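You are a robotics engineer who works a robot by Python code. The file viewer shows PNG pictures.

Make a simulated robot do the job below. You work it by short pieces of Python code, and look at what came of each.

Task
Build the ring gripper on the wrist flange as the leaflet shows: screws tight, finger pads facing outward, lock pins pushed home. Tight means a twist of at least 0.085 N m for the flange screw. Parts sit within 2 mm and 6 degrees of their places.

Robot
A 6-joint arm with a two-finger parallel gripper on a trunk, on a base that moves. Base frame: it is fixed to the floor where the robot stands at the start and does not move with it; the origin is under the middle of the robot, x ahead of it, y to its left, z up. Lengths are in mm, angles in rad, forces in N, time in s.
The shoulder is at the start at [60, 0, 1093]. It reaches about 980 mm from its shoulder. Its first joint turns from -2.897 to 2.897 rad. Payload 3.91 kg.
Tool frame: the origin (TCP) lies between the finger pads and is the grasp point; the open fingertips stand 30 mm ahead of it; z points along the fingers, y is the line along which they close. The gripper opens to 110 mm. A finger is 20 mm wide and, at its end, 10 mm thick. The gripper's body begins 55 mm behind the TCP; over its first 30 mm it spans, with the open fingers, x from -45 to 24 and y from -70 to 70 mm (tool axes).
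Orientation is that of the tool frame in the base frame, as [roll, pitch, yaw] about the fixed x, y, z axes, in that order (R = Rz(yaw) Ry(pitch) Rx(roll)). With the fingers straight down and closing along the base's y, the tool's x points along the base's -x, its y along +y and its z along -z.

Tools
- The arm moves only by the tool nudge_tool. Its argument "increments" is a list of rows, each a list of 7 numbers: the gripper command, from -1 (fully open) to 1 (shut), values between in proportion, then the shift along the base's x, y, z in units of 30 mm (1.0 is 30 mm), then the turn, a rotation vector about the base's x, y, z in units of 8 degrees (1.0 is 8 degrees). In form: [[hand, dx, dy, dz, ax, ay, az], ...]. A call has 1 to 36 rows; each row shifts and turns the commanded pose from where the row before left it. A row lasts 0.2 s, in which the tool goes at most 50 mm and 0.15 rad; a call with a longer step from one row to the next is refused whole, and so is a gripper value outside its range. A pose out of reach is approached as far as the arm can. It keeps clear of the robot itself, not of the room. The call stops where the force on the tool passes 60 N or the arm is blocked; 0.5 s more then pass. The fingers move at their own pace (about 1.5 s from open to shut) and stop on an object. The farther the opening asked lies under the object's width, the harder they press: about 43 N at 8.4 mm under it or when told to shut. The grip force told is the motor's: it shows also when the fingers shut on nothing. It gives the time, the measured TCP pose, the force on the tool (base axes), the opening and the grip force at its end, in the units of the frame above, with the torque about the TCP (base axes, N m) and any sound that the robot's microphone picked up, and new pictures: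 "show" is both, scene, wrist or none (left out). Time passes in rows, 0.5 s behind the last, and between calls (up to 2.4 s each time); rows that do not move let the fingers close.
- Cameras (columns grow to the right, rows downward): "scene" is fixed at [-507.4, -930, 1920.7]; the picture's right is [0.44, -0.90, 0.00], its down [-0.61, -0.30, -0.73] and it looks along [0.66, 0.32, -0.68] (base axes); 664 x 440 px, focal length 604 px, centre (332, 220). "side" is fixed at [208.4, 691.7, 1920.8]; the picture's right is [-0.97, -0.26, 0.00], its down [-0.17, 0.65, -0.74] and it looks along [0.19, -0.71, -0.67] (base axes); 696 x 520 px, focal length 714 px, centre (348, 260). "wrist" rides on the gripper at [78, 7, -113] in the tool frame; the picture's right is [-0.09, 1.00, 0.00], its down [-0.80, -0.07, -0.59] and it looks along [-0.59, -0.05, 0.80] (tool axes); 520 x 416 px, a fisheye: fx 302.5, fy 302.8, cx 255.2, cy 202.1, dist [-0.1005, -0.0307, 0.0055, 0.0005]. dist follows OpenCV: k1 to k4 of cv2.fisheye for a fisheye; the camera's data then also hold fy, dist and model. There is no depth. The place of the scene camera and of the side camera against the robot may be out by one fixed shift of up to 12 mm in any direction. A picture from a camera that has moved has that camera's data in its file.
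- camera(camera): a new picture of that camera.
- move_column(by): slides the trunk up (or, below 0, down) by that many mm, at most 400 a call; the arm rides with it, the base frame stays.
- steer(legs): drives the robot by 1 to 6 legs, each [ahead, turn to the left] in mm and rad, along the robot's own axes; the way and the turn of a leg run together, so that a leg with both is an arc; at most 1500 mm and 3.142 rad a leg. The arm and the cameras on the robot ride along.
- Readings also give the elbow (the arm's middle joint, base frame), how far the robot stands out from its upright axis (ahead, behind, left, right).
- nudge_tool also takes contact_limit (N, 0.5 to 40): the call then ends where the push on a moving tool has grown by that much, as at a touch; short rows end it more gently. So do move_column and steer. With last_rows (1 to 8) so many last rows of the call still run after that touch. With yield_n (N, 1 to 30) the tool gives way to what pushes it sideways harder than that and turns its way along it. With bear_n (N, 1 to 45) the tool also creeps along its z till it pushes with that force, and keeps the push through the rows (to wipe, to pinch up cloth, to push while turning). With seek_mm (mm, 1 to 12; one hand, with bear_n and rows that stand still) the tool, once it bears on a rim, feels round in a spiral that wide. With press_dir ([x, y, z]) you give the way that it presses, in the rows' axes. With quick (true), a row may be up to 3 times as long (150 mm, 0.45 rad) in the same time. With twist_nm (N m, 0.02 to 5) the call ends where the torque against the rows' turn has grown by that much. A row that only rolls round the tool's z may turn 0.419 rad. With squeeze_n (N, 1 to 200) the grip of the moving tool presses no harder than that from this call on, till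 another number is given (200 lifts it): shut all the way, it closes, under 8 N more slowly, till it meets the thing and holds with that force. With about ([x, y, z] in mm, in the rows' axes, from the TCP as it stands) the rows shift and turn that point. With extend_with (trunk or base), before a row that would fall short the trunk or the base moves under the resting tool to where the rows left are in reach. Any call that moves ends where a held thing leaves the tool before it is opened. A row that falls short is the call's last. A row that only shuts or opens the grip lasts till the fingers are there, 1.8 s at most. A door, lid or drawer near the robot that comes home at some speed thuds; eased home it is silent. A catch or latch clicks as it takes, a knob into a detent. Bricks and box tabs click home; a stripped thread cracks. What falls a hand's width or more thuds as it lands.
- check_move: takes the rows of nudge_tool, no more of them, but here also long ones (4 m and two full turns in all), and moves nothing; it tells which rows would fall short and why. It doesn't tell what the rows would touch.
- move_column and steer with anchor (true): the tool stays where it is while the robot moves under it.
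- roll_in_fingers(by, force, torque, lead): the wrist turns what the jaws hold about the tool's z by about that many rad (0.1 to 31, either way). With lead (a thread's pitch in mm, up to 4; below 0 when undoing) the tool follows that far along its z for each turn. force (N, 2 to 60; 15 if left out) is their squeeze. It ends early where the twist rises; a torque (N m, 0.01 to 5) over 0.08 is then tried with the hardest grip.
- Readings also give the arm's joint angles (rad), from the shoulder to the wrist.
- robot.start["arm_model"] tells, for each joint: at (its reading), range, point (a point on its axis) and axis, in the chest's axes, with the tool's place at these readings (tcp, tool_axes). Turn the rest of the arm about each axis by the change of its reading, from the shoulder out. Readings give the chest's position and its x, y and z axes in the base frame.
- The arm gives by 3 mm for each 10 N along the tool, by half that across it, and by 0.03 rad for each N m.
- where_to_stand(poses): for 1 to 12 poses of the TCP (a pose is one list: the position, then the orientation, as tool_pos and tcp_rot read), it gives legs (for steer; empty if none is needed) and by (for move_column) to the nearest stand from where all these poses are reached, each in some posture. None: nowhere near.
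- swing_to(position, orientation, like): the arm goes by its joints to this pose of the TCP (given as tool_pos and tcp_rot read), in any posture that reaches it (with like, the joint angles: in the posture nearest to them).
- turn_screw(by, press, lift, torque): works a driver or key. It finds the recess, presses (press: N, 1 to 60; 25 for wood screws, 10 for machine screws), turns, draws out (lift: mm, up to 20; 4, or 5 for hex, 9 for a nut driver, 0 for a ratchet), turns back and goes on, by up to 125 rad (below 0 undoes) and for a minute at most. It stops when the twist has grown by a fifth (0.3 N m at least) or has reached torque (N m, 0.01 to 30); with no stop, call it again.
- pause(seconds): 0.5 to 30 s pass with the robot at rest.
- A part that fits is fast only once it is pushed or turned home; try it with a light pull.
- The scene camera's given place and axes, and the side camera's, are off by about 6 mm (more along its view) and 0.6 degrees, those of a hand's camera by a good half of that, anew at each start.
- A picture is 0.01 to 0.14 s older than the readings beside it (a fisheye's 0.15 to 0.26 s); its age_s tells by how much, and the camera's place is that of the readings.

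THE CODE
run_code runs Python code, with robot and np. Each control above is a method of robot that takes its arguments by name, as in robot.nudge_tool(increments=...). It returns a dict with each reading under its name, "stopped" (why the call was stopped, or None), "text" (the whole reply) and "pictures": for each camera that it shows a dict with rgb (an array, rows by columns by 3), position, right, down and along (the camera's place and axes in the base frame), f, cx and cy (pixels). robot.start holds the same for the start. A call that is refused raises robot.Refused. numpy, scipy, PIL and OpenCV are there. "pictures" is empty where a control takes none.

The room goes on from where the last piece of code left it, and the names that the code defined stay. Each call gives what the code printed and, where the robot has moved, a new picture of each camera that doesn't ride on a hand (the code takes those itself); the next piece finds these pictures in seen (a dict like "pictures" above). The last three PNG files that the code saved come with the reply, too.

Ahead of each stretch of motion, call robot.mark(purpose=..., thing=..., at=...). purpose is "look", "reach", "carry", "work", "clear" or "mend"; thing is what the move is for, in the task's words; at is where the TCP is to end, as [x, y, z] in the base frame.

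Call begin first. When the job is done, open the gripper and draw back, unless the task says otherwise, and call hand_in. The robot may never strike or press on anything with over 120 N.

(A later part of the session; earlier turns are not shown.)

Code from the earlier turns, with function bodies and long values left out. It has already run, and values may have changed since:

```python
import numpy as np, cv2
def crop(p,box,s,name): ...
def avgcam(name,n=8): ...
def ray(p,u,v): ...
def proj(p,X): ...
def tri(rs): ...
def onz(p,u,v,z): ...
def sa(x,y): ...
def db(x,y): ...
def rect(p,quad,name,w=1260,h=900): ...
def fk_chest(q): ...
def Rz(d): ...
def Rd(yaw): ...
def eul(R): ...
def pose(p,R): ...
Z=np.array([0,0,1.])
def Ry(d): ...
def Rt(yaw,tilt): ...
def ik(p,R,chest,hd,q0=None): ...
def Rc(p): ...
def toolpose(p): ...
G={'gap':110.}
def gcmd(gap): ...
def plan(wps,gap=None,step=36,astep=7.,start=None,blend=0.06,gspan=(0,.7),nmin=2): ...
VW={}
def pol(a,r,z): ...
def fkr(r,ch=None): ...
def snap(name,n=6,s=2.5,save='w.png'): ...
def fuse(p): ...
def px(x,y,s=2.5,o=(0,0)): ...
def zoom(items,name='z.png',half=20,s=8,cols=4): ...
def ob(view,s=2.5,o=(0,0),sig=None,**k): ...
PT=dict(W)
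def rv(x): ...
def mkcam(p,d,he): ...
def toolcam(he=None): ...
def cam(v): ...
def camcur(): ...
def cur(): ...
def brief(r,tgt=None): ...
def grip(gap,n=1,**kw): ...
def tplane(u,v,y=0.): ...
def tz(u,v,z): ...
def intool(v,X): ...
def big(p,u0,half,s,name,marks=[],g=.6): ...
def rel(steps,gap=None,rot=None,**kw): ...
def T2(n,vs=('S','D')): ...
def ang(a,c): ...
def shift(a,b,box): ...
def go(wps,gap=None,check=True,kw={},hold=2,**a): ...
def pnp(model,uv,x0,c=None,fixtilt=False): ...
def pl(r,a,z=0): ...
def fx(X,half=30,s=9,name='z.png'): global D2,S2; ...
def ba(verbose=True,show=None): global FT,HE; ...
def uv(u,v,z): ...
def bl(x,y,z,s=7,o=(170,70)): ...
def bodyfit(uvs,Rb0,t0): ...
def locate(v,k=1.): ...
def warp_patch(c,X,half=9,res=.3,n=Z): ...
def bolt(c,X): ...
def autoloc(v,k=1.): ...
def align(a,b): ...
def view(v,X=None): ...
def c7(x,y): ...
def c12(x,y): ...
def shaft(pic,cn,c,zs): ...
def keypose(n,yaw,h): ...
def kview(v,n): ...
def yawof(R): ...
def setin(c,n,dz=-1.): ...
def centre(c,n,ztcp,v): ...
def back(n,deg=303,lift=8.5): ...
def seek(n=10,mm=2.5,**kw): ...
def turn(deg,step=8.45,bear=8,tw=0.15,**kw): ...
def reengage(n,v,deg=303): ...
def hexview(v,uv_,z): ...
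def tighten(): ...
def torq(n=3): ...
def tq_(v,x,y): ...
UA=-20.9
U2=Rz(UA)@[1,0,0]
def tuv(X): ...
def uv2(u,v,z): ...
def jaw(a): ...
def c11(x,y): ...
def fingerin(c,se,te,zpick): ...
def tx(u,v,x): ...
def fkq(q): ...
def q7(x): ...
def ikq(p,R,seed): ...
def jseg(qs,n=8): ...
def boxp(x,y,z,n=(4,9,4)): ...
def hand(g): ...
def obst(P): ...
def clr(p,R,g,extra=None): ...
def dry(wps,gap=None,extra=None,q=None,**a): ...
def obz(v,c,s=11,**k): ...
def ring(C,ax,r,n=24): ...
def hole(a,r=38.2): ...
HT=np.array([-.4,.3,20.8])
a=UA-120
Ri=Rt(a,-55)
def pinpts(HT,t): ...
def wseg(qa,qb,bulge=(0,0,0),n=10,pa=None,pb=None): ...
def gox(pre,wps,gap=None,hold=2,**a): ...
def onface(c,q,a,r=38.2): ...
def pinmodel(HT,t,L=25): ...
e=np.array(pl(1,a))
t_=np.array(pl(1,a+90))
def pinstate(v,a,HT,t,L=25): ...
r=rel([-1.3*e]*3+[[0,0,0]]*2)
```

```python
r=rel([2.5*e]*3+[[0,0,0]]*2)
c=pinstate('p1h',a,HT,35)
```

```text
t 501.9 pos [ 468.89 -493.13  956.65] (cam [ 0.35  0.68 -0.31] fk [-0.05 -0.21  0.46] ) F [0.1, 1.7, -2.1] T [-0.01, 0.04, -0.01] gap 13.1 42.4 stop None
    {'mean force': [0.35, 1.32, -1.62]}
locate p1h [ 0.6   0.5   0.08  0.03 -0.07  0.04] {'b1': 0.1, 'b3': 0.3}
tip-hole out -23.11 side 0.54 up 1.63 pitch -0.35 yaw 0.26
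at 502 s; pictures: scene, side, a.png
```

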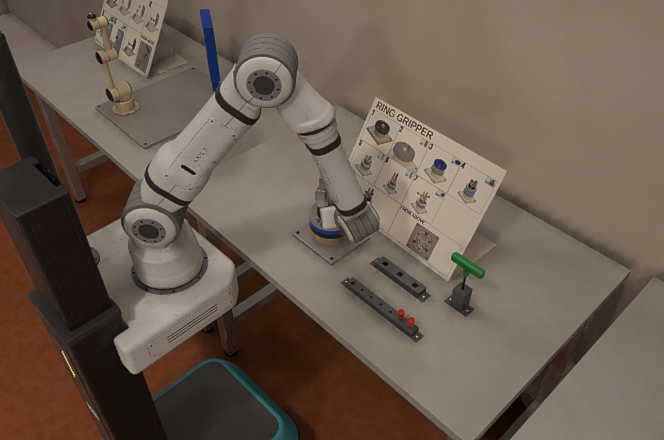

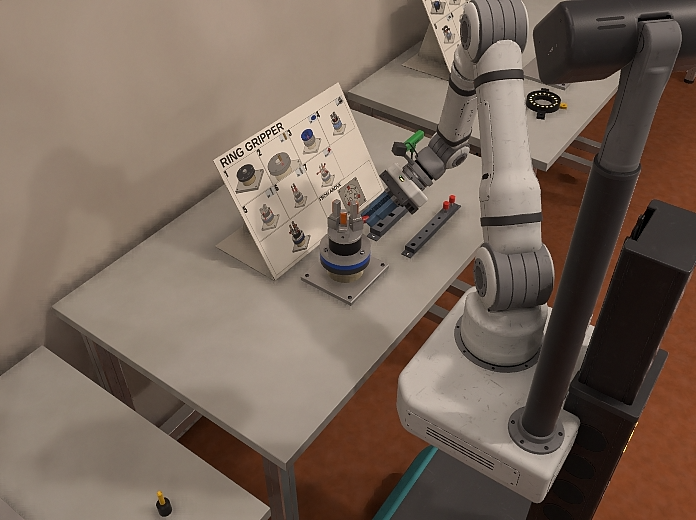

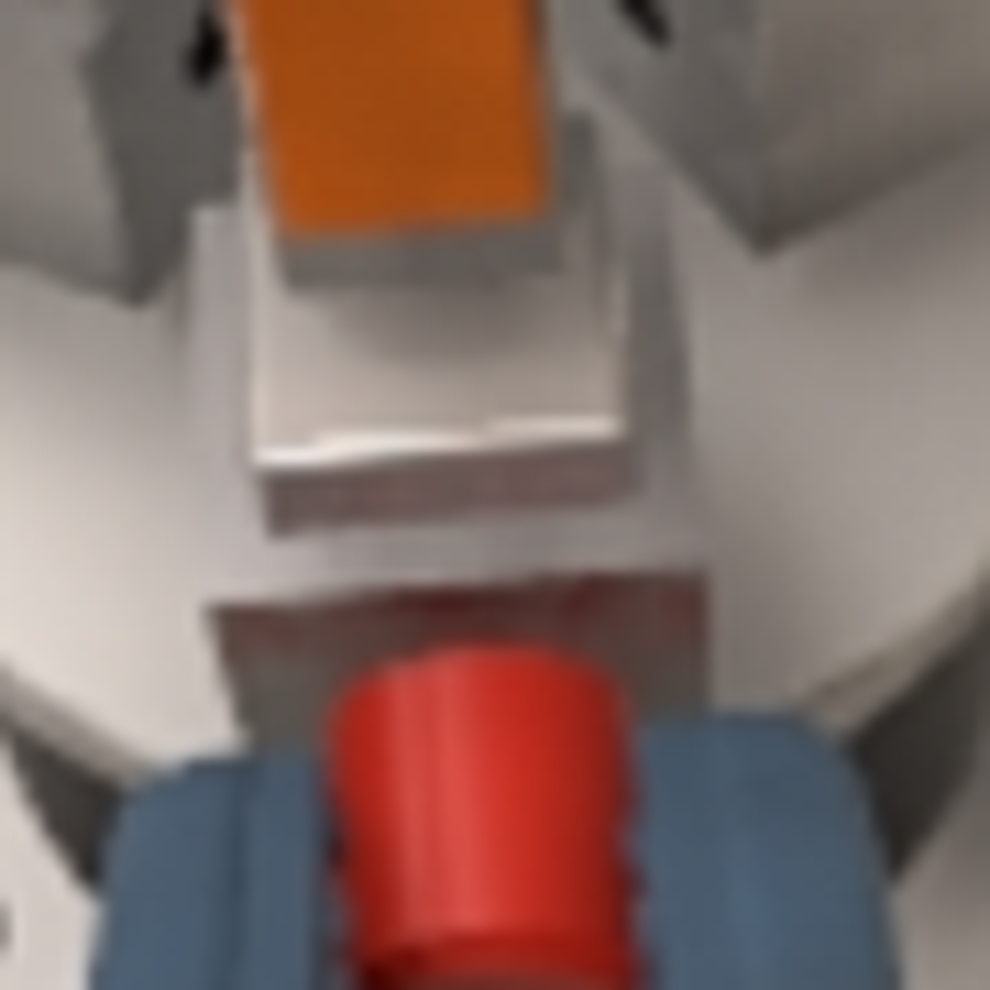

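```python
r=rel([-2*e+[0,0,-1.]-.6*t_]+[-2.4*e-.15*t_+[0,0,-.15]]*5+[[0,0,0]]*3)
c=pinstate('p1i',a,HT,35)
```

```text
t 503.8 pos [ 472.19 -489.79  956.13] (cam [ 0.57 -0.08  0.02] fk [-0.29 -0.42 -0.19] ) F [-17.7, -13.4, 1.0] T [-0.16, 0.21, 0.15] gap 13.1 42.9 stop None
    {'mean force': [-18.66, -13.32, 0.69]}
locate p1i [ 0.06 -0.31 -0.05 -0.04 -0.01  0.  ] {'b1': 0.1, 'b3': 0.1}
tip-hole out -26.72 side 0.51 up 0.39 pitch -0.92 yaw 0.39
at 504 s; pictures: scene, side, a.png
```

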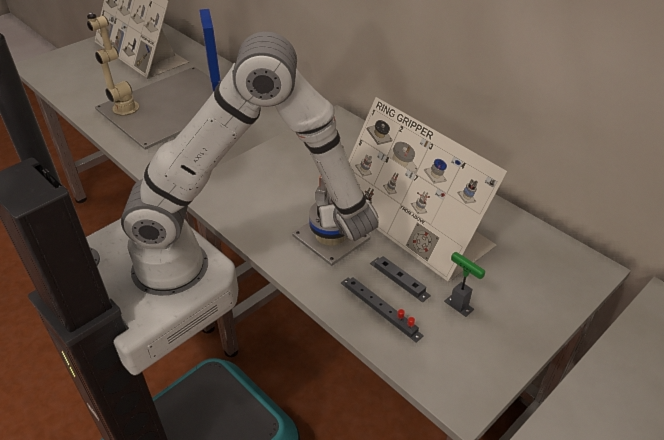

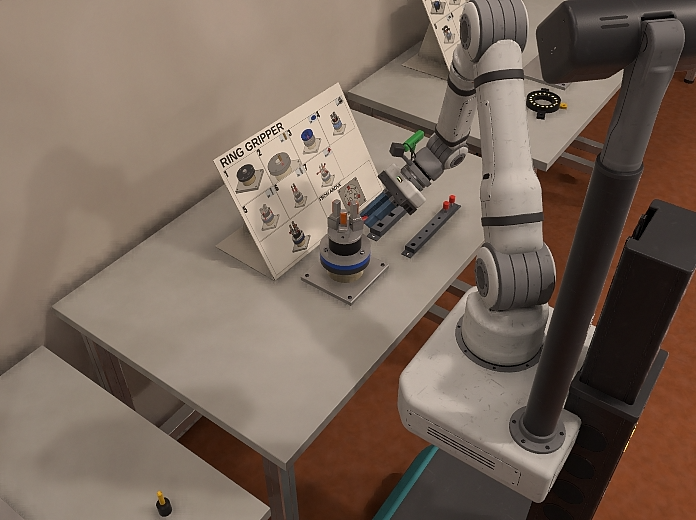

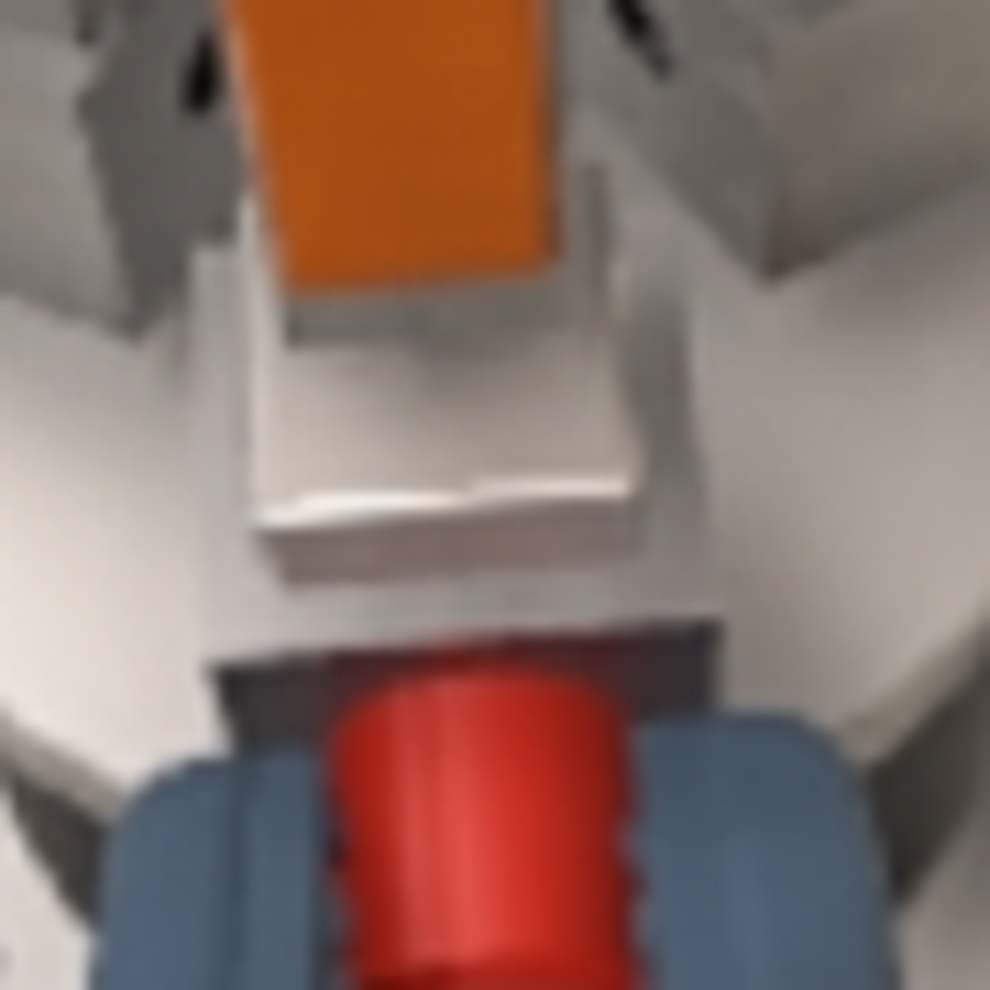

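```python
r=rel([3.85*e+.1*t_]*3+[[0,0,0]]*2)
c=pinstate('p1j',a,HT,35)
```

```text
t 504.9 pos [ 471.02 -490.05  955.95] (cam [ 0.85  0.24 -0.  ] fk [ 0.06 -0.08  0.45] ) F [1.6, 0.3, 3.3] T [0.06, -0.1, -0.03] gap 13.0 43.0 stop None
    {'mean force': [1.92, 0.87, 3.71]}
locate p1j [ 0.37 -0.35 -0.29 -0.06 -0.03 -0.03] {'b1': 0.3, 'b3': 0.1}
tip-hole out -26.06 side 0.11 up 0.90 pitch -0.0 yaw 0.34
at 505 s; pictures: scene, side, a.png
```

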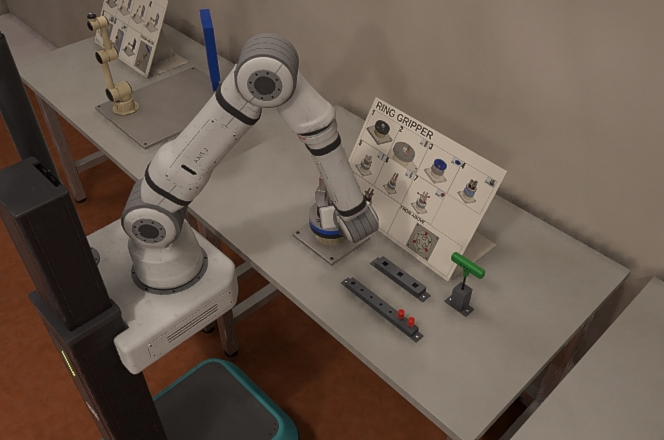

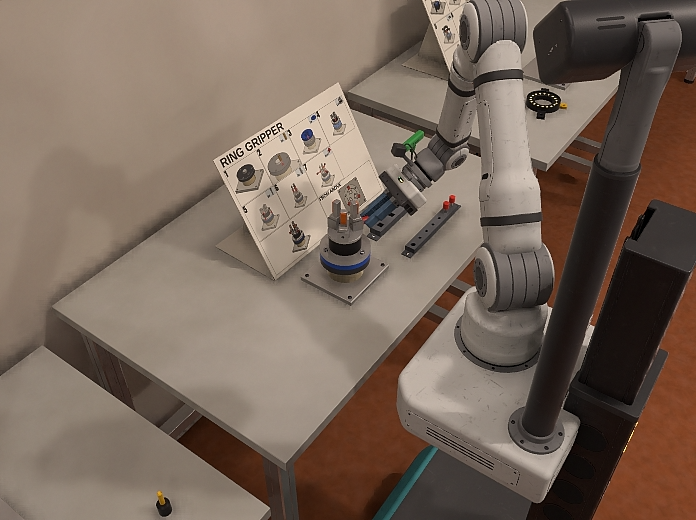

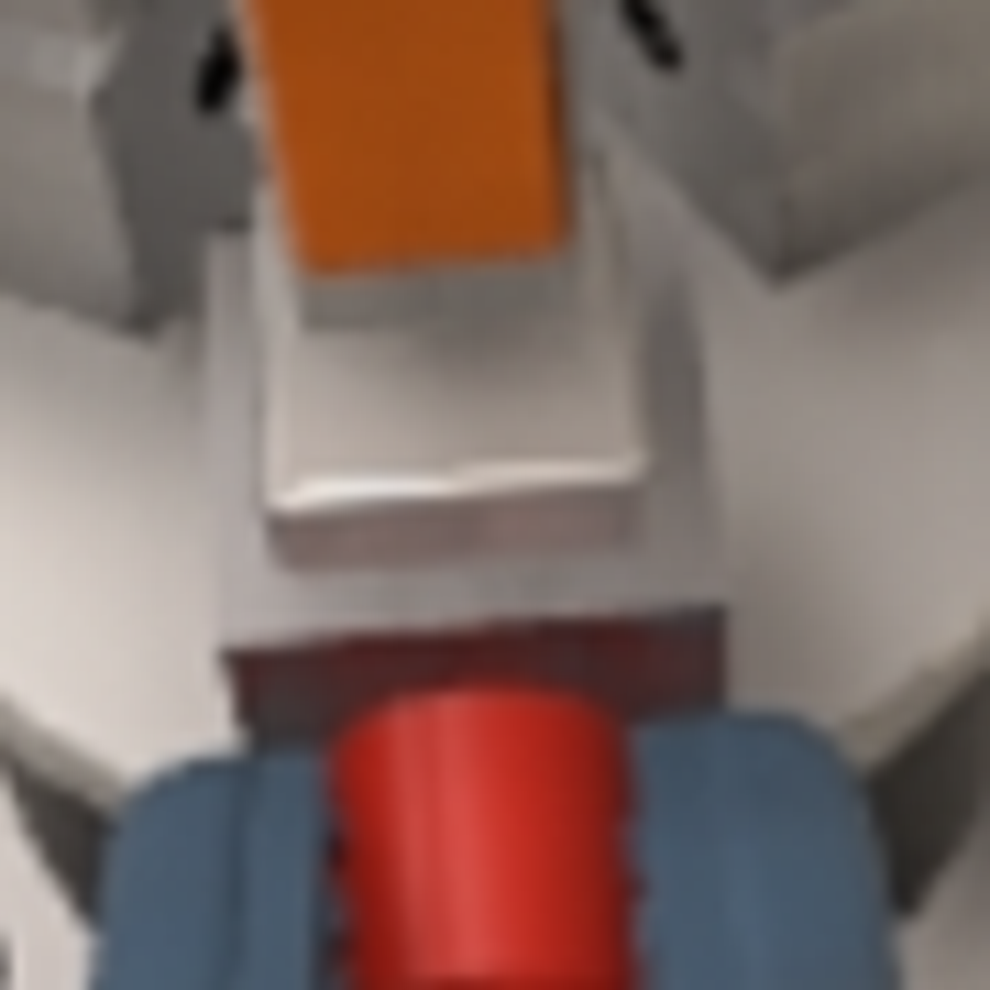

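```python
r=rel([-2.4*e+[0,0,.6],-2.4*e,[0,0,0],2.2*e]+[[0,0,0]]*2)
c=pinstate('p1k',a,HT,35)
```

```text
t 506.2 pos [ 472.61 -489.04  955.81] (cam [ 0.77  0.06 -0.12] fk [-0.76  0.49  0.63] ) F [1.5, -3.0, 1.0] T [-0.02, -0.06, -0.11] gap 13.0 42.8 stop None
    {'mean force': [1.17, -2.64, 1.29]}
locate p1k [-0.19 -0.26 -0.16 -0.05  0.02  0.05] {'b1': 0.2, 'b3': 0.1}
tip-hole out -27.50 side 0.06 up 0.64 pitch -0.26 yaw 0.49
at 506 s; pictures: scene, side, a.png
```

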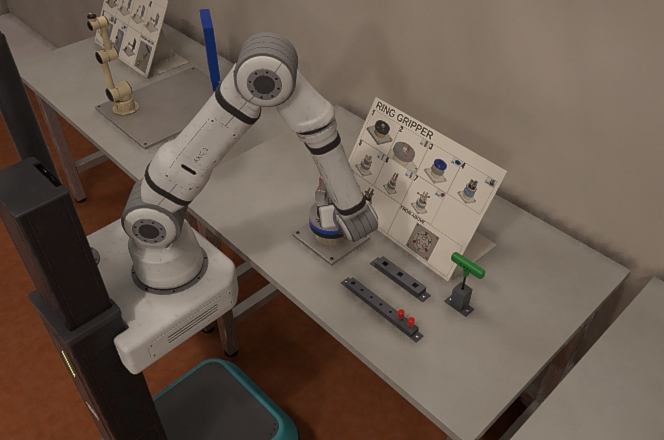

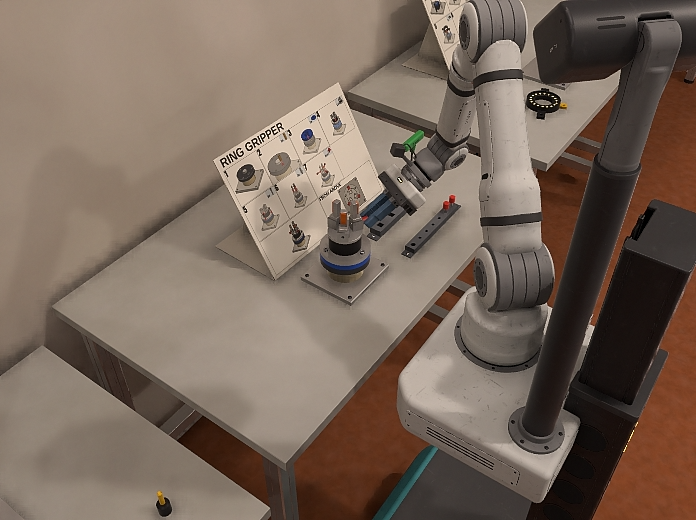

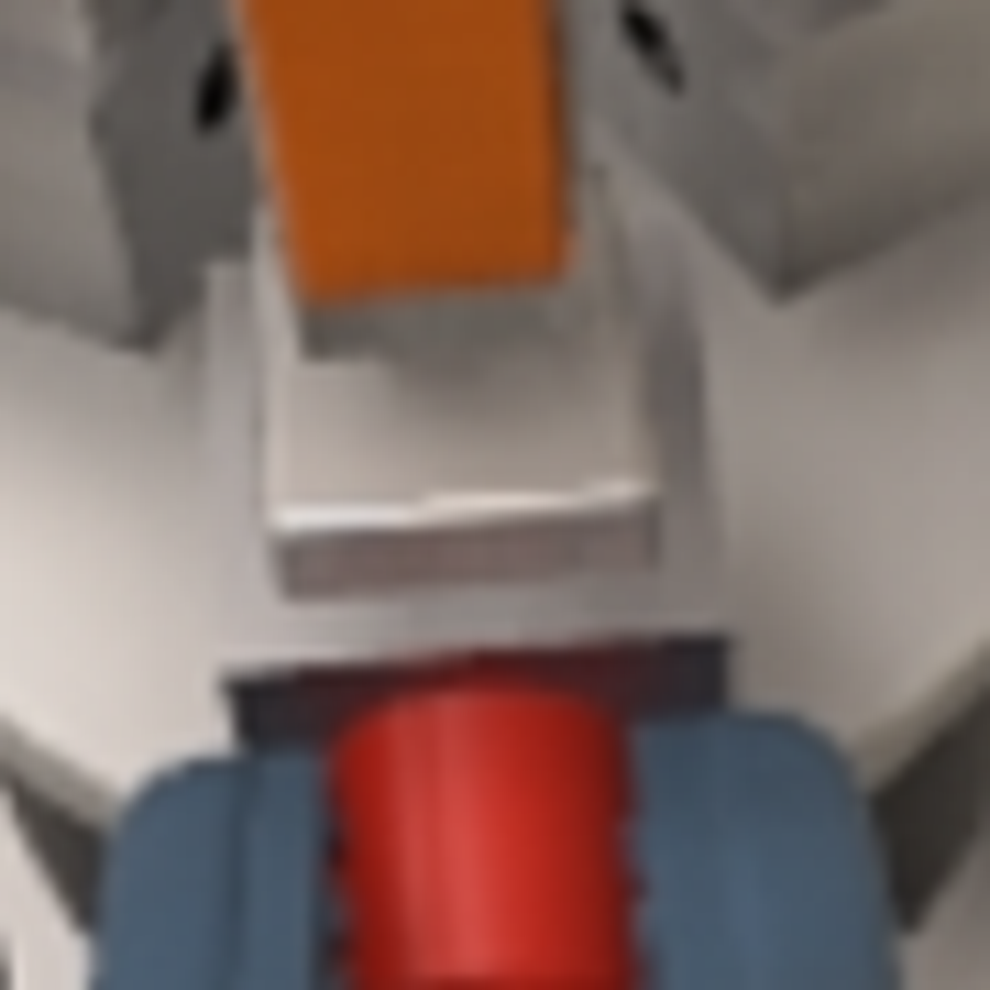

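```python
p0,Rs=cur();back=p0+22*e+[0,0,8]
robot.mark(purpose='clear',thing='lock pin',at=back.tolist());r=grip(27)
c=pinstate('p1l',a,HT,35)
HT35=np.array([-.6,0,20.6]);Rp=Rt(UA-62,35);pg=PT['p2']-Rp@HT35+[0,.5,.3];pre=pg-Rp[:,2]*22
qa=ikq(back,Rs,G['r']['joint angles']);qb=ikq(pre-Rp[:,2]*18,Rp,[.78,.66,2.34,.37,-.48,-.09]);print(qa,qb)
W=[(back,Rs)]+wseg(qa,qb,(0,0,10))+[(pre-Rp[:,2]*18,Rp),(pre,Rp)]
dry(W,27,blend=.03)
```

```text
t 506.9 pos [ 472.44 -488.48  956.09] (cam [ 0.68  0.36 -0.24] fk [-0.04 -0.04  0.33] ) F [0.3, -0.6, -1.1] T [0.03, -0.03, -0.01] gap 27.1 0.1 stop None
    {'mean force': [0.13, -1.06, 0.95]}
locate p1l [-0.29 -0.04 -0.22 -0.01  0.04  0.  ] {'b1': 0.1, 'b3': 0.1}
tip-hole out -27.78 side -1.21 up 0.79 pitch -0.32 yaw 0.01
[0.85 0.55 0.   2.22 1.07 1.1  0.4 ] [ 0.8   0.55  0.    2.36  0.46 -0.4  -0.18]
[0.82 0.56 2.23 1.1  1.09 0.39] 0.0 [ 610. -298.  960.] {'fing': ('asm', 10), 'body': ('asm', 79), 'cam': ('asm', 111)}
[0.85 0.54 2.22 1.05 1.06 0.38] 0.0 [ 604. -313.  962.] {'fing': ('asm', 26), 'body': ('asm', 93), 'cam': ('asm', 122)}
[0.85 0.5  2.23 1.02 0.98 0.35] 0.0 [ 601. -324.  961.] {'fing': ('asm', 39), 'body': ('asm', 99), 'cam': ('asm', 123)}
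[0.84 0.47 2.23 0.98 0.89 0.32] 0.0 [ 598. -336.  959.] {'fing': ('asm', 52), 'body': ('asm', 105), 'cam': ('asm', 121)}
[0.83 0.45 2.24 0.95 0.81 0.28] 0.0 [ 595. -347.  956.] {'fing': ('asm', 60), 'body': ('asm', 110), 'cam': ('asm', 117)}
[0.83 0.42 2.25 0.91 0.72 0.25] 0.0 [ 592. -359.  954.] {'fing': ('asm', 69), 'body': ('asm', 116), 'cam': ('asm', 110)}
[0.82 0.41 2.26 0.88 0.63 0.22] 0.0 [ 589. -371.  950.] {'fing': ('asm', 80), 'body': ('asm', 120), 'cam': ('asm', 103)}
[0.81 0.4  2.27 0.84 0.53 0.18] 0.0 [ 586. -384.  947.] {'fing': ('asm', 91), 'body': ('asm', 124), 'cam': ('asm', 94)}
[0.8  0.39 2.28 0.8  0.44 0.15] 0.0 [ 583. -397.  943.] {'fing': ('asm', 103), 'body': ('asm', 125), 'cam': ('asm', 84)}
[0.79 0.39 2.3  0.76 0.34 0.11] 0.0 [ 579. -410.  938.] {'fing': ('table', 102), 'body': ('asm', 122), 'cam': ('asm', 75)}
[0.78 0.39 2.31 0.72 0.24 0.07] 0.0 [ 576. -423.  934.] {'fing': ('table', 97), 'body': ('asm', 119), 'cam': ('asm', 69)}
[0.78 0.41 2.32 0.67 0.14 0.03] 0.0 [ 573. -437.  928.] {'fing': ('table', 91), 'body': ('asm', 117), 'cam': ('asm', 70)}
[ 0.78  0.42  2.33  0.63  0.03 -0.01] 0.0 [ 569. -452.  922.] {'fing': ('table', 86), 'body': ('asm', 119), 'cam': ('asm', 78)}
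[ 0.78  0.45  2.34  0.59 -0.08 -0.05] 0.0 [ 565. -466.  916.] {'fing': ('table', 80), 'body': ('asm', 119), 'cam': ('asm', 84)}
[ 0.78  0.48  2.35  0.54 -0.19 -0.1 ] 0.0 [ 561. -482.  908.] {'fing': ('table', 74), 'body': ('key', 117), 'cam': ('asm', 95)}
[ 0.79  0.52  2.36  0.49 -0.31 -0.14] 0.0 [ 558. -498.  900.] {'fing': ('table', 68), 'body': ('key', 113), 'cam': ('asm', 101)}
[ 0.8   0.57  2.35  0.45 -0.4  -0.17] 0.0 [ 558. -511.  888.] {'fing': ('table', 58), 'body': ('key', 107), 'cam': ('table', 103)}
[ 0.81  0.6   2.32  0.43 -0.41 -0.15] 0.0 [ 559. -518.  880.] {'fing': ('table', 49), 'body': ('key', 100), 'cam': ('table', 94)}
18 every row is in reach
at 507 s; pictures: scene, side, a.png
```

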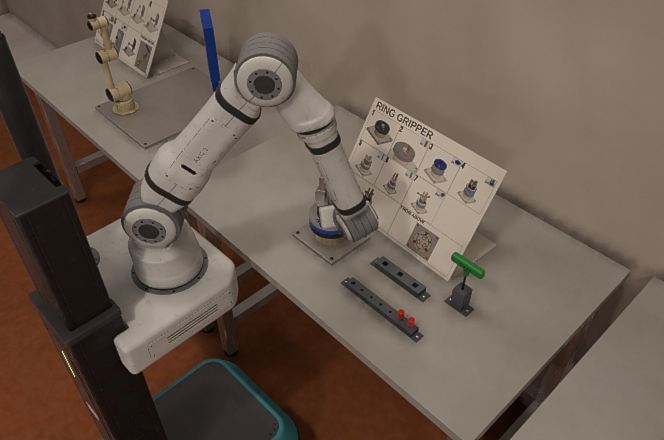

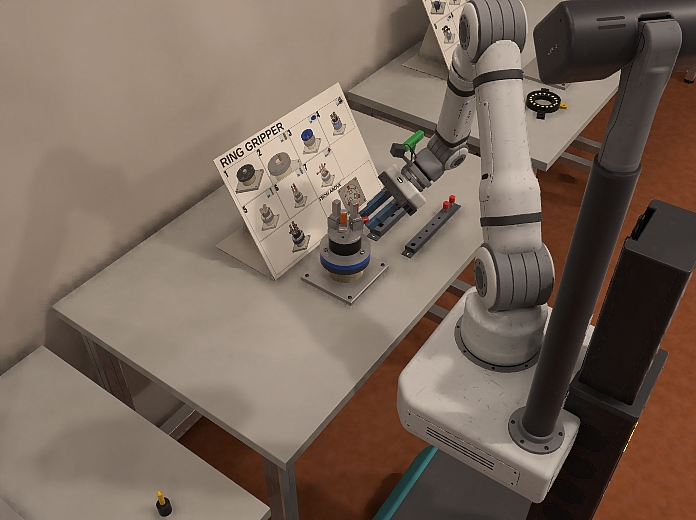

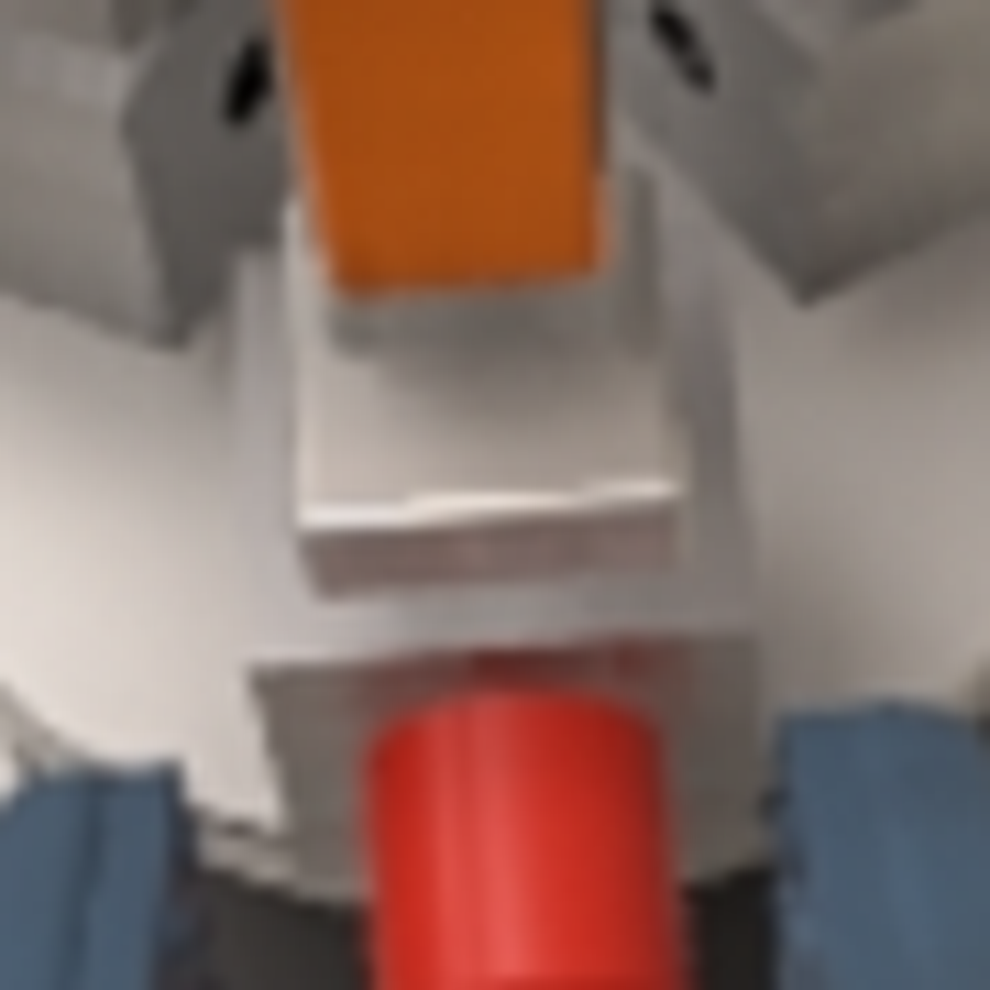

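```python
HT35=np.array([-.6,.3,20.6]);pg=PT['p2']-Rp@HT35+[.45,1.4,1.5]
W=W[:-1]+[(pg-Rp[:,2]*14,Rp)]
def gox(pre,wps,gap=None,hold=2,post=[],**a):
    p,R=cur();g0=G['gap'];mk=lambda L,g:[[gcmd(g)]+(np.array(s,float)/30).tolist()+[0,0,0] for s in L]
    r2,g1=plan(wps,gap,start=(p+np.sum(pre,0),R),**a);rows=mk(pre,g0)+r2+mk(post,g1)+[[gcmd(g1),0,0,0,0,0,0]]*hold
    for i in range(0,len(rows),36):
        c=robot.check_move(increments=rows[i:i+36])
        if c['text']!=G['ok']: print('CHECK:',c['text']);raise RuntimeError('check')
        r=robot.nudge_tool(increments=rows[i:i+36])
        if r['stopped']: break
    G['gap']=g1;brief(r,(wps[-1][0]+np.sum(post,0),wps[-1][1]));return r
robot.mark(purpose='reach',thing='lock pin',at=pg.tolist())
r=gox([],W,post=[Rp[:,2]*9,Rp[:,2]*5],blend=.03)
p=snap('p2b',save=None);c=cam('p2b');crop(p,(215,105,305,195),11,'a.png')
zoom([(p,*proj(c,PT[n])[0],n) for n in('os2','os3','op1','op2','p2','r4','kh')],half=14,s=11)
```

```text
t 511.3 pos [ 338.65 -695.38  861.96] (cam [ 0.65  1.14 -1.06] fk [ 0.1  -0.32  0.82] ) F [-0.4, 0.7, -0.4] T [-0.01, -0.03, -0.02] gap 27.1 0.1 stop None
   err [-1.01 -0.32 -0.91] [ 0.17 -0.17  0.05] q [0.824, 0.66, 0.0, 2.283, 0.393, -0.421, -0.127] chest [114.9, -205.5, 1093.2]
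    {'mean force': [-0.03, -0.05, -0.55]}
at 511 s; pictures: scene, side, a.png, z.png
```

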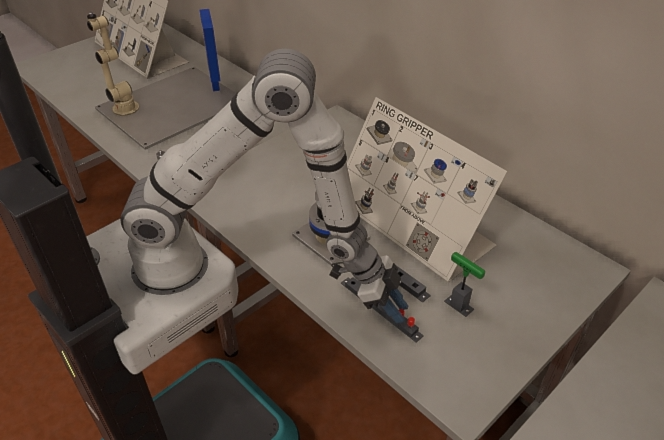

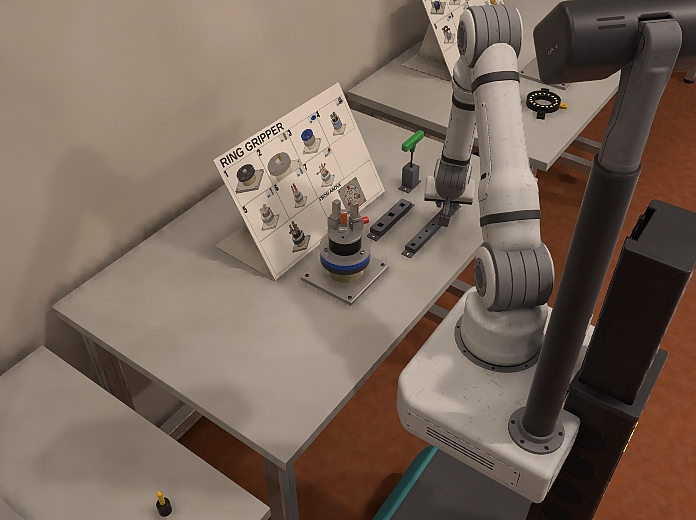

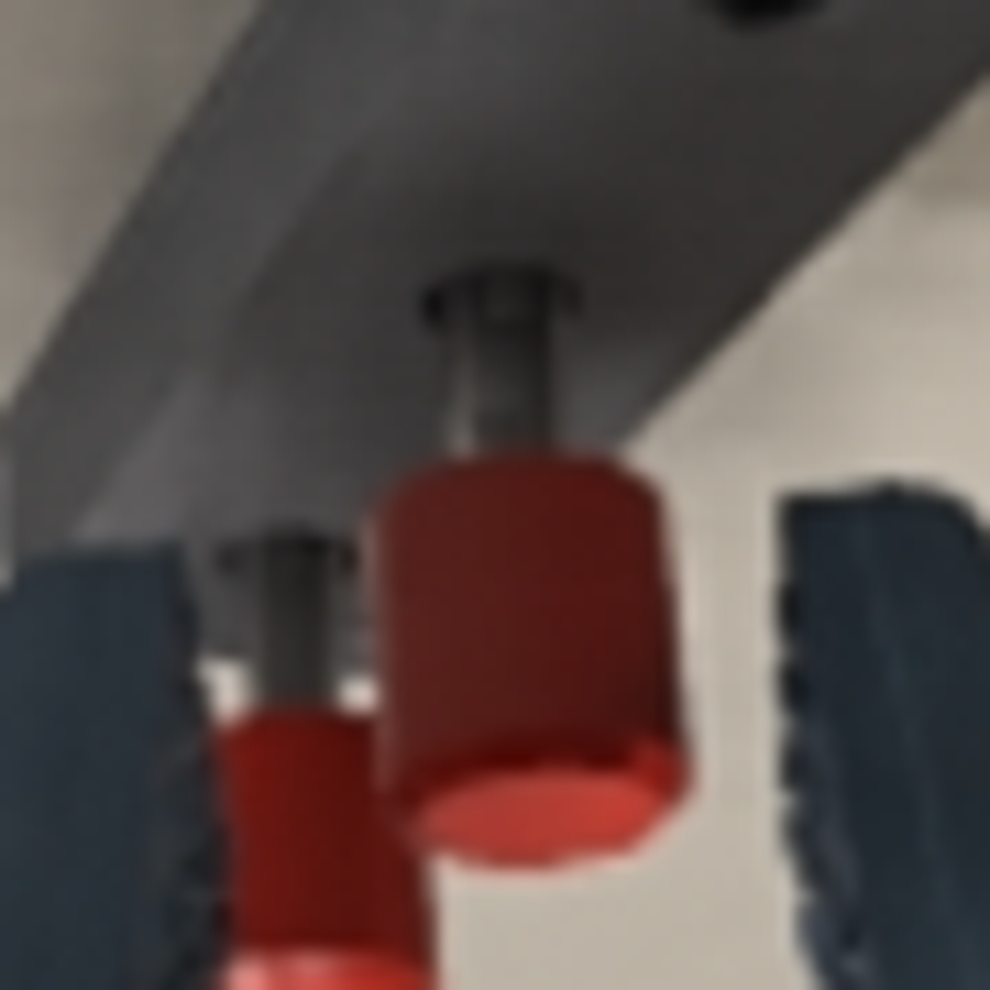

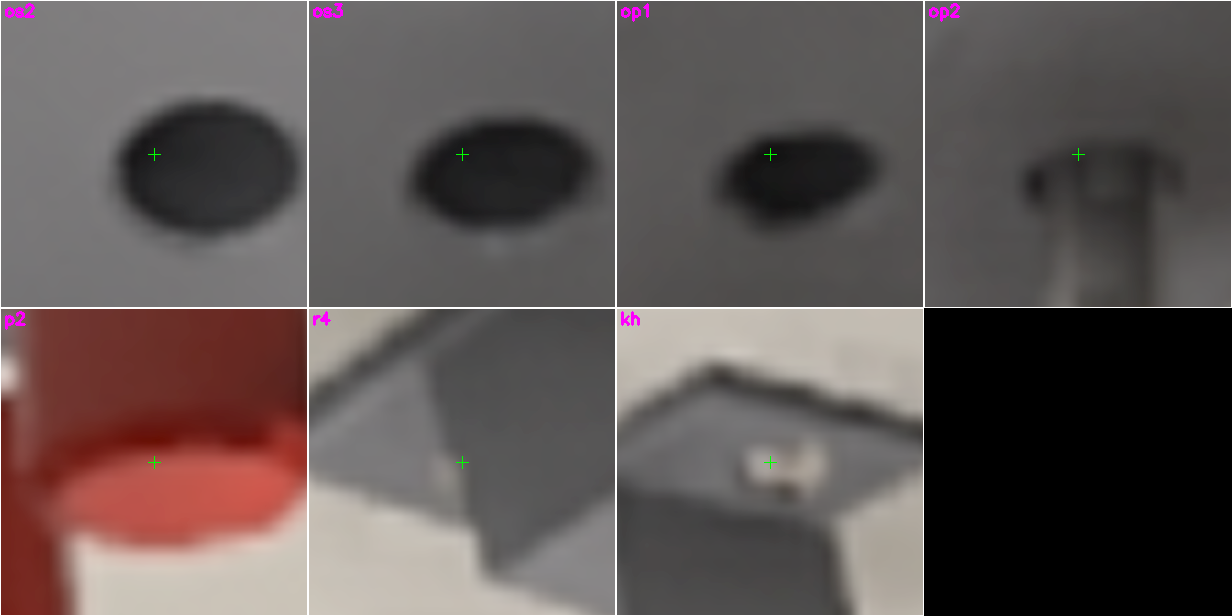

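```python
obz('p2b',c,os2=(52,16),os3=(40,19),op1=(29,24),op2=(26,27),p2=(25,34),kh=(13,9))
c2=locate('p2b',1.5);print(c2['tp'],intool('p2b',PT['p2']),c2['tR'].T@-Z,(c2['tp']+c2['tR']@[10,0,30]))
```

```text
locate p2b [-1.11 -0.86 -2.02 -0.06 -0.14  0.05] {'os2': 0.3, 'os3': 0.2, 'op1': 0.1, 'op2': 0.4, 'p2': 0.3, 'kh': 0.4}
[ 337.54 -696.24  859.94] [-1.79  1.82 19.68] [ 0.57 -0.01  0.82] [ 338.83 -705.13  829.62]
at 511 s; pictures: none, as the robot has not moved
```

```python
d=c2['tR']@(intool('p2b',PT['p2'])-HT)*.85
r=rel([d,[0,0,0],[0,0,0],[0,0,0]],gap=0)
p=snap('p2c',save=None);c=cam('p2c');crop(p,(215,105,305,195),11,'a.png')
zoom([(p,*proj(c,PT[n])[0],n) for n in('os2','os3','op1','op2','p2','kh')],half=14,s=11)
```

```text
t 512.2 pos [ 340.55 -696.08  862.85] (cam [-0.45  0.88 -0.7 ] fk [ 0.3  -0.26  0.95] ) F [0.8, 0.2, 0.1] T [0.01, -0.01, 0.01] gap 13.3 42.9 stop None
    {'mean force': [0.27, -0.15, 0.36]}
at 512 s; pictures: scene, side, a.png, z.png
```

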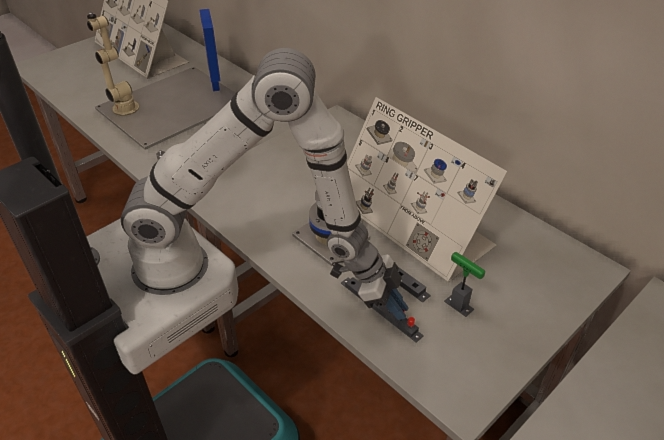

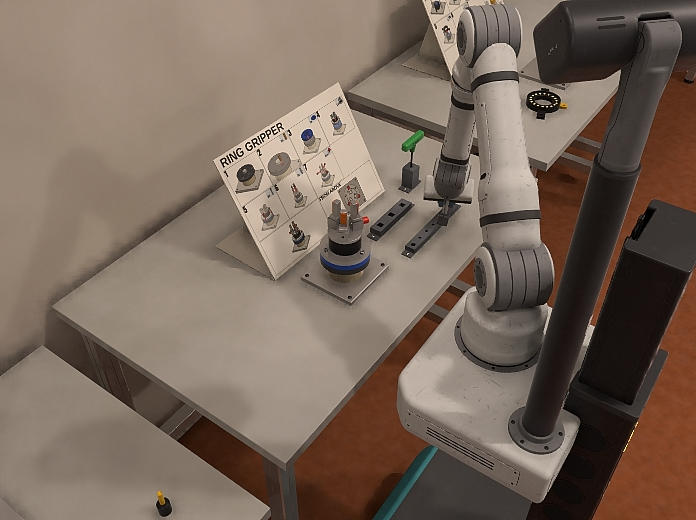

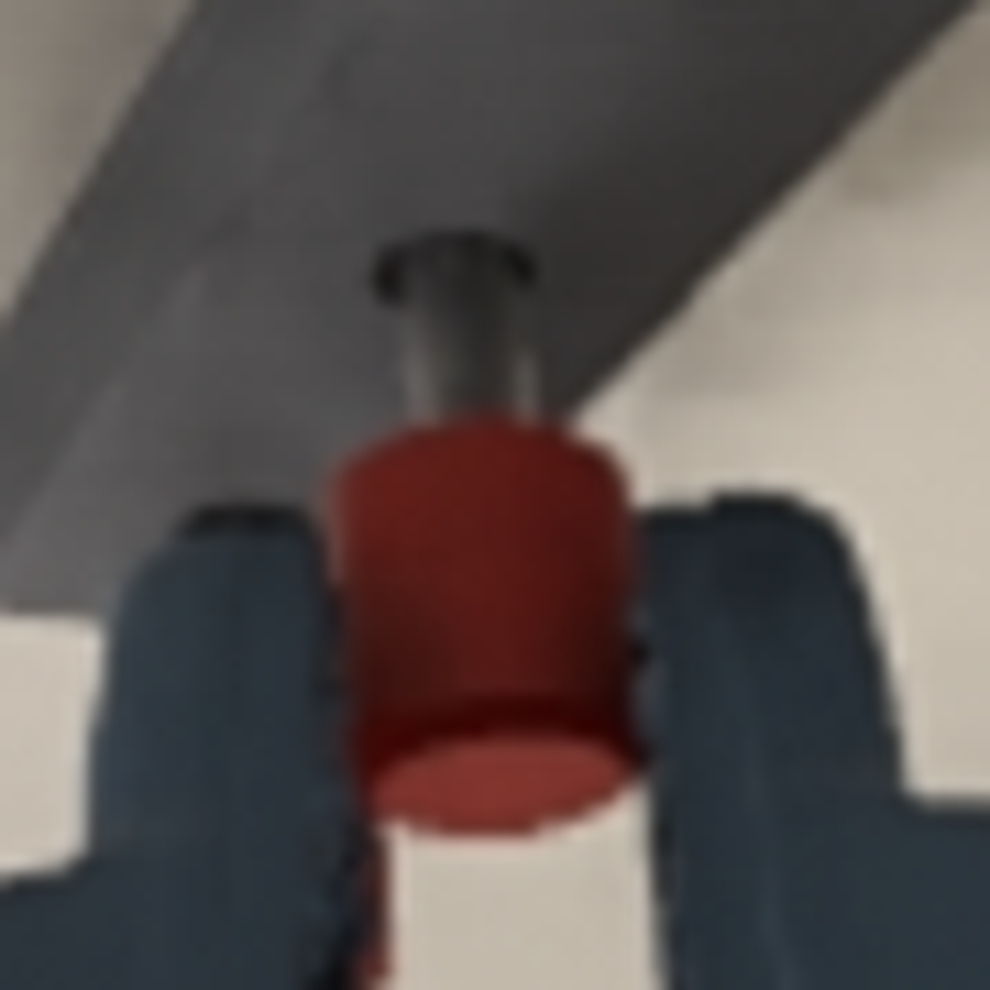

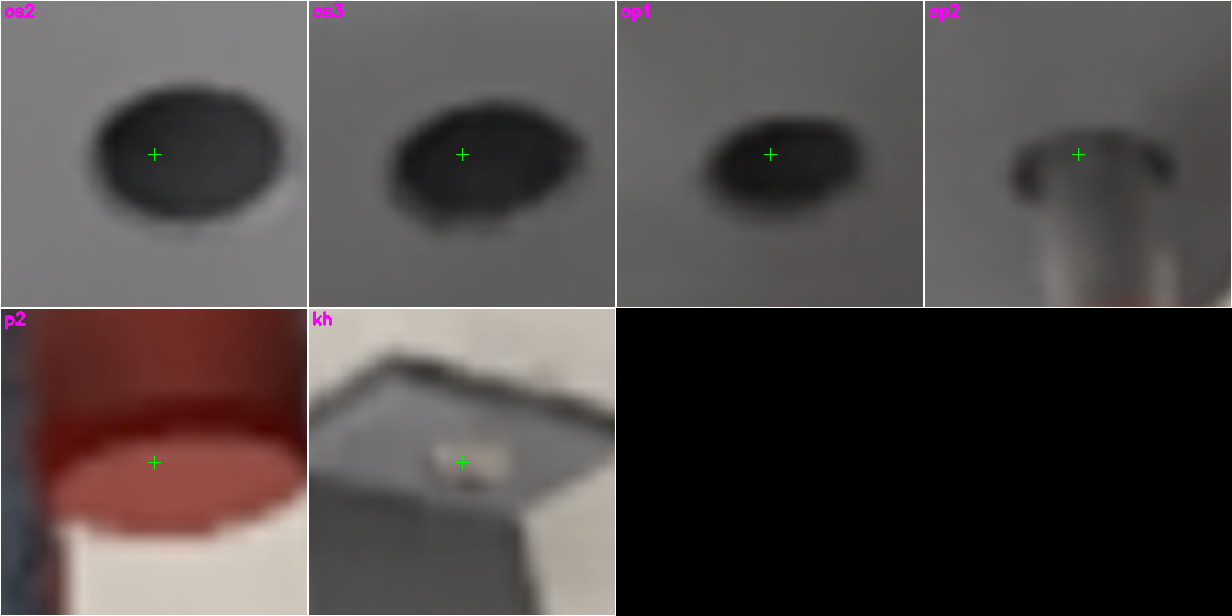

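```python
obz('p2c',c,os2=(34,2),os3=(24,9),op1=(15,9),op2=(15,16),kh=(7,2))
c2=locate('p2c',1.5);print(intool('p2c',PT['p2']),np.degrees(np.arcsin(c2['tR'].T@-Z)))
a=UA+120;e=np.array(pl(1,a));t_=np.array(pl(1,a+90));Ri=Rt(a,-55);ph=hole(a,38.2+41+6)+[0,0,.7]-Ri@HT
p0,Rs=cur();up=p0+[0,0,36];qa=ikq(up,Rs,G['r']['joint angles']);pb=ph+pl(16,a,8);qb=ikq(pb,Ri,[-.48,.48,2.5,-1.47,.97,-.2]);print(qa,qb)
W=[(up,Rs)]+wseg(qa,qb,lambda s:(Z*125-U2*15)*np.sin(np.pi*s**1.25),n=14)+[(pb,Ri),(ph,Ri)]
dry(W,15,extra=pinpts(HT,35),blend=.03,astep=8.)
```

```text
locate p2c [-0.68 -0.71 -1.13 -0.06 -0.12  0.06] {'os2': 0.4, 'os3': 0.1, 'op1': 0.2, 'op2': 0.6, 'kh': 0.3}
[-0.11 -0.44 20.65] [34.85 -0.26 55.15]
[ 0.82  0.56  0.    2.29  0.49 -0.34 -0.23] [-0.54  0.45  0.    2.5  -1.4   0.98 -0.23]
[ 0.82  0.62  2.29  0.43 -0.39 -0.16] 0.0 [ 566. -528.  876.] {'fing': ('table', 45), 'body': ('key', 88), 'cam': ('table', 91), 'pin': ('table', 14)}
[ 0.81  0.55  2.31  0.47 -0.34 -0.22] 0.0 [ 566. -520.  899.] {'fing': ('table', 68), 'body': ('key', 96), 'cam': ('table', 115), 'pin': ('table', 37)}
[ 0.81  0.47  2.34  0.36 -0.24 -0.24] 0.0 [ 566. -499.  919.] {'fing': ('table', 88), 'body': ('key', 123), 'cam': ('asm', 124), 'pin': ('table', 57)}
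[ 0.79  0.39  2.38  0.24 -0.16 -0.24] 0.0 [ 566. -475.  939.] {'fing': ('table', 107), 'body': ('asm', 119), 'cam': ('plat', 131), 'pin': ('table', 76)}
[ 0.77  0.31  2.41  0.15 -0.09 -0.25] 0.0 [ 566. -452.  960.] {'fing': ('table', 127), 'body': ('asm', 113), 'cam': ('plat', 133), 'pin': ('table', 97)}
[ 0.73  0.24  2.43  0.19 -0.01 -0.4 ] 0.0 [ 565. -429.  980.] {'fing': ('table', 147), 'body': ('asm', 108), 'cam': ('plat', 134), 'pin': ('table', 117)}
[ 0.69  0.16  2.45 -0.11  0.06 -0.2 ] 0.0 [ 565. -408.  999.] {'fing': ('asm', 133), 'body': ('asm', 101), 'cam': ('plat', 139), 'pin': ('table', 136)}
[ 0.65  0.1   2.46 -0.18  0.12 -0.23] 0.0 [ 564. -387. 1015.] {'fing': ('asm', 117), 'body': ('asm', 95), 'cam': ('plat', 146), 'pin': ('asm', 143)}
[ 0.59  0.04  2.47 -0.28  0.19 -0.22] 0.0 [ 564. -368. 1029.] {'fing': ('asm', 103), 'body': ('asm', 92), 'cam': ('plat', 153), 'pin': ('asm', 133)}
[ 0.53 -0.01  2.48 -0.36  0.25 -0.22] 0.0 [ 564. -350. 1041.] {'fing': ('asm', 94), 'body': ('asm', 93), 'cam': ('plat', 162), 'pin': ('asm', 122)}
[ 0.46 -0.04  2.49 -0.45  0.31 -0.23] 0.0 [ 565. -332. 1050.] {'fing': ('asm', 86), 'body': ('asm', 96), 'cam': ('plat', 171), 'pin': ('asm', 110)}
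[ 0.39 -0.07  2.49 -0.53  0.36 -0.22] 0.0 [ 565. -315. 1056.] {'fing': ('asm', 76), 'body': ('asm', 100), 'cam': ('plat', 180), 'pin': ('asm', 100)}
[ 0.32 -0.08  2.49 -0.6   0.42 -0.23] 0.0 [ 566. -298. 1060.] {'fing': ('asm', 68), 'body': ('asm', 105), 'cam': ('plat', 189), 'pin': ('asm', 90)}
[ 0.24 -0.09  2.49 -0.68  0.47 -0.22] 0.0 [ 567. -282. 1061.] {'fing': ('asm', 62), 'body': ('asm', 108), 'cam': ('asm', 192), 'pin': ('asm', 81)}
[ 0.17 -0.08  2.5  -0.75  0.52 -0.23] 0.0 [ 569. -267. 1060.] {'fing': ('asm', 57), 'body': ('asm', 109), 'cam': ('asm', 191), 'pin': ('asm', 73)}
[ 0.09 -0.06  2.5  -0.82  0.57 -0.22] 0.0 [ 570. -253. 1057.] {'fing': ('asm', 51), 'body': ('asm', 107), 'cam': ('asm', 187), 'pin': ('asm', 65)}
[ 0.02 -0.04  2.5  -0.88  0.61 -0.23] 0.0 [ 572. -238. 1053.] {'fing': ('asm', 42), 'body': ('asm', 104), 'cam': ('asm', 181), 'pin': ('asm', 57)}
[-0.06 -0.01  2.51 -0.95  0.66 -0.22] 0.0 [ 574. -225. 1046.] {'fing': ('asm', 33), 'body': ('asm', 100), 'cam': ('asm', 173), 'pin': ('asm', 49)}
[-0.13  0.03  2.51 -1.01  0.7  -0.23] 0.0 [ 576. -211. 1039.] {'fing': ('asm', 25), 'body': ('asm', 97), 'cam': ('asm', 165), 'pin': ('asm', 42)}
[-0.2   0.08  2.51 -1.07  0.75 -0.22] 0.0 [ 578. -199. 1030.] {'fing': ('asm', 20), 'body': ('asm', 96), 'cam': ('asm', 156), 'pin': ('asm', 35)}
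[-0.26  0.14  2.51 -1.13  0.79 -0.23] 0.0 [ 580. -186. 1020.] {'fing': ('asm', 21), 'body': ('asm', 95), 'cam': ('asm', 148), 'pin': ('asm', 30)}
[-0.33  0.2   2.51 -1.19  0.83 -0.22] 0.0 [ 583. -173. 1009.] {'fing': ('asm', 22), 'body': ('asm', 95), 'cam': ('asm', 142), 'pin': ('asm', 22)}
[-0.39  0.26  2.51 -1.25  0.87 -0.23] 0.0 [ 585. -161.  998.] {'fing': ('asm', 28), 'body': ('asm', 96), 'cam': ('asm', 138), 'pin': ('asm', 17)}
[-0.45  0.33  2.51 -1.31  0.91 -0.23] 0.0 [ 588. -149.  985.] {'fing': ('asm', 33), 'body': ('asm', 102), 'cam': ('asm', 139), 'pin': ('asm', 10)}
[-0.5   0.4   2.51 -1.37  0.95 -0.22] 0.0 [ 591. -138.  972.] {'fing': ('asm', 39), 'body': ('asm', 109), 'cam': ('asm', 141), 'pin': ('asm', 9)}
[-0.5   0.45  2.51 -1.44  0.97 -0.22] 0.0 [ 596. -137.  961.] {'fing': ('asm', 37), 'body': ('asm', 107), 'cam': ('asm', 135), 'pin': ('asm', 5)}
[-0.49  0.48  2.5  -1.47  0.97 -0.2 ] 0.0 [ 600. -141.  955.] {'fing': ('asm', 32), 'body': ('asm', 101), 'cam': ('asm', 128), 'pin': ('asm', 0)}
27 every row is in reach
at 512 s; pictures: scene, side
```

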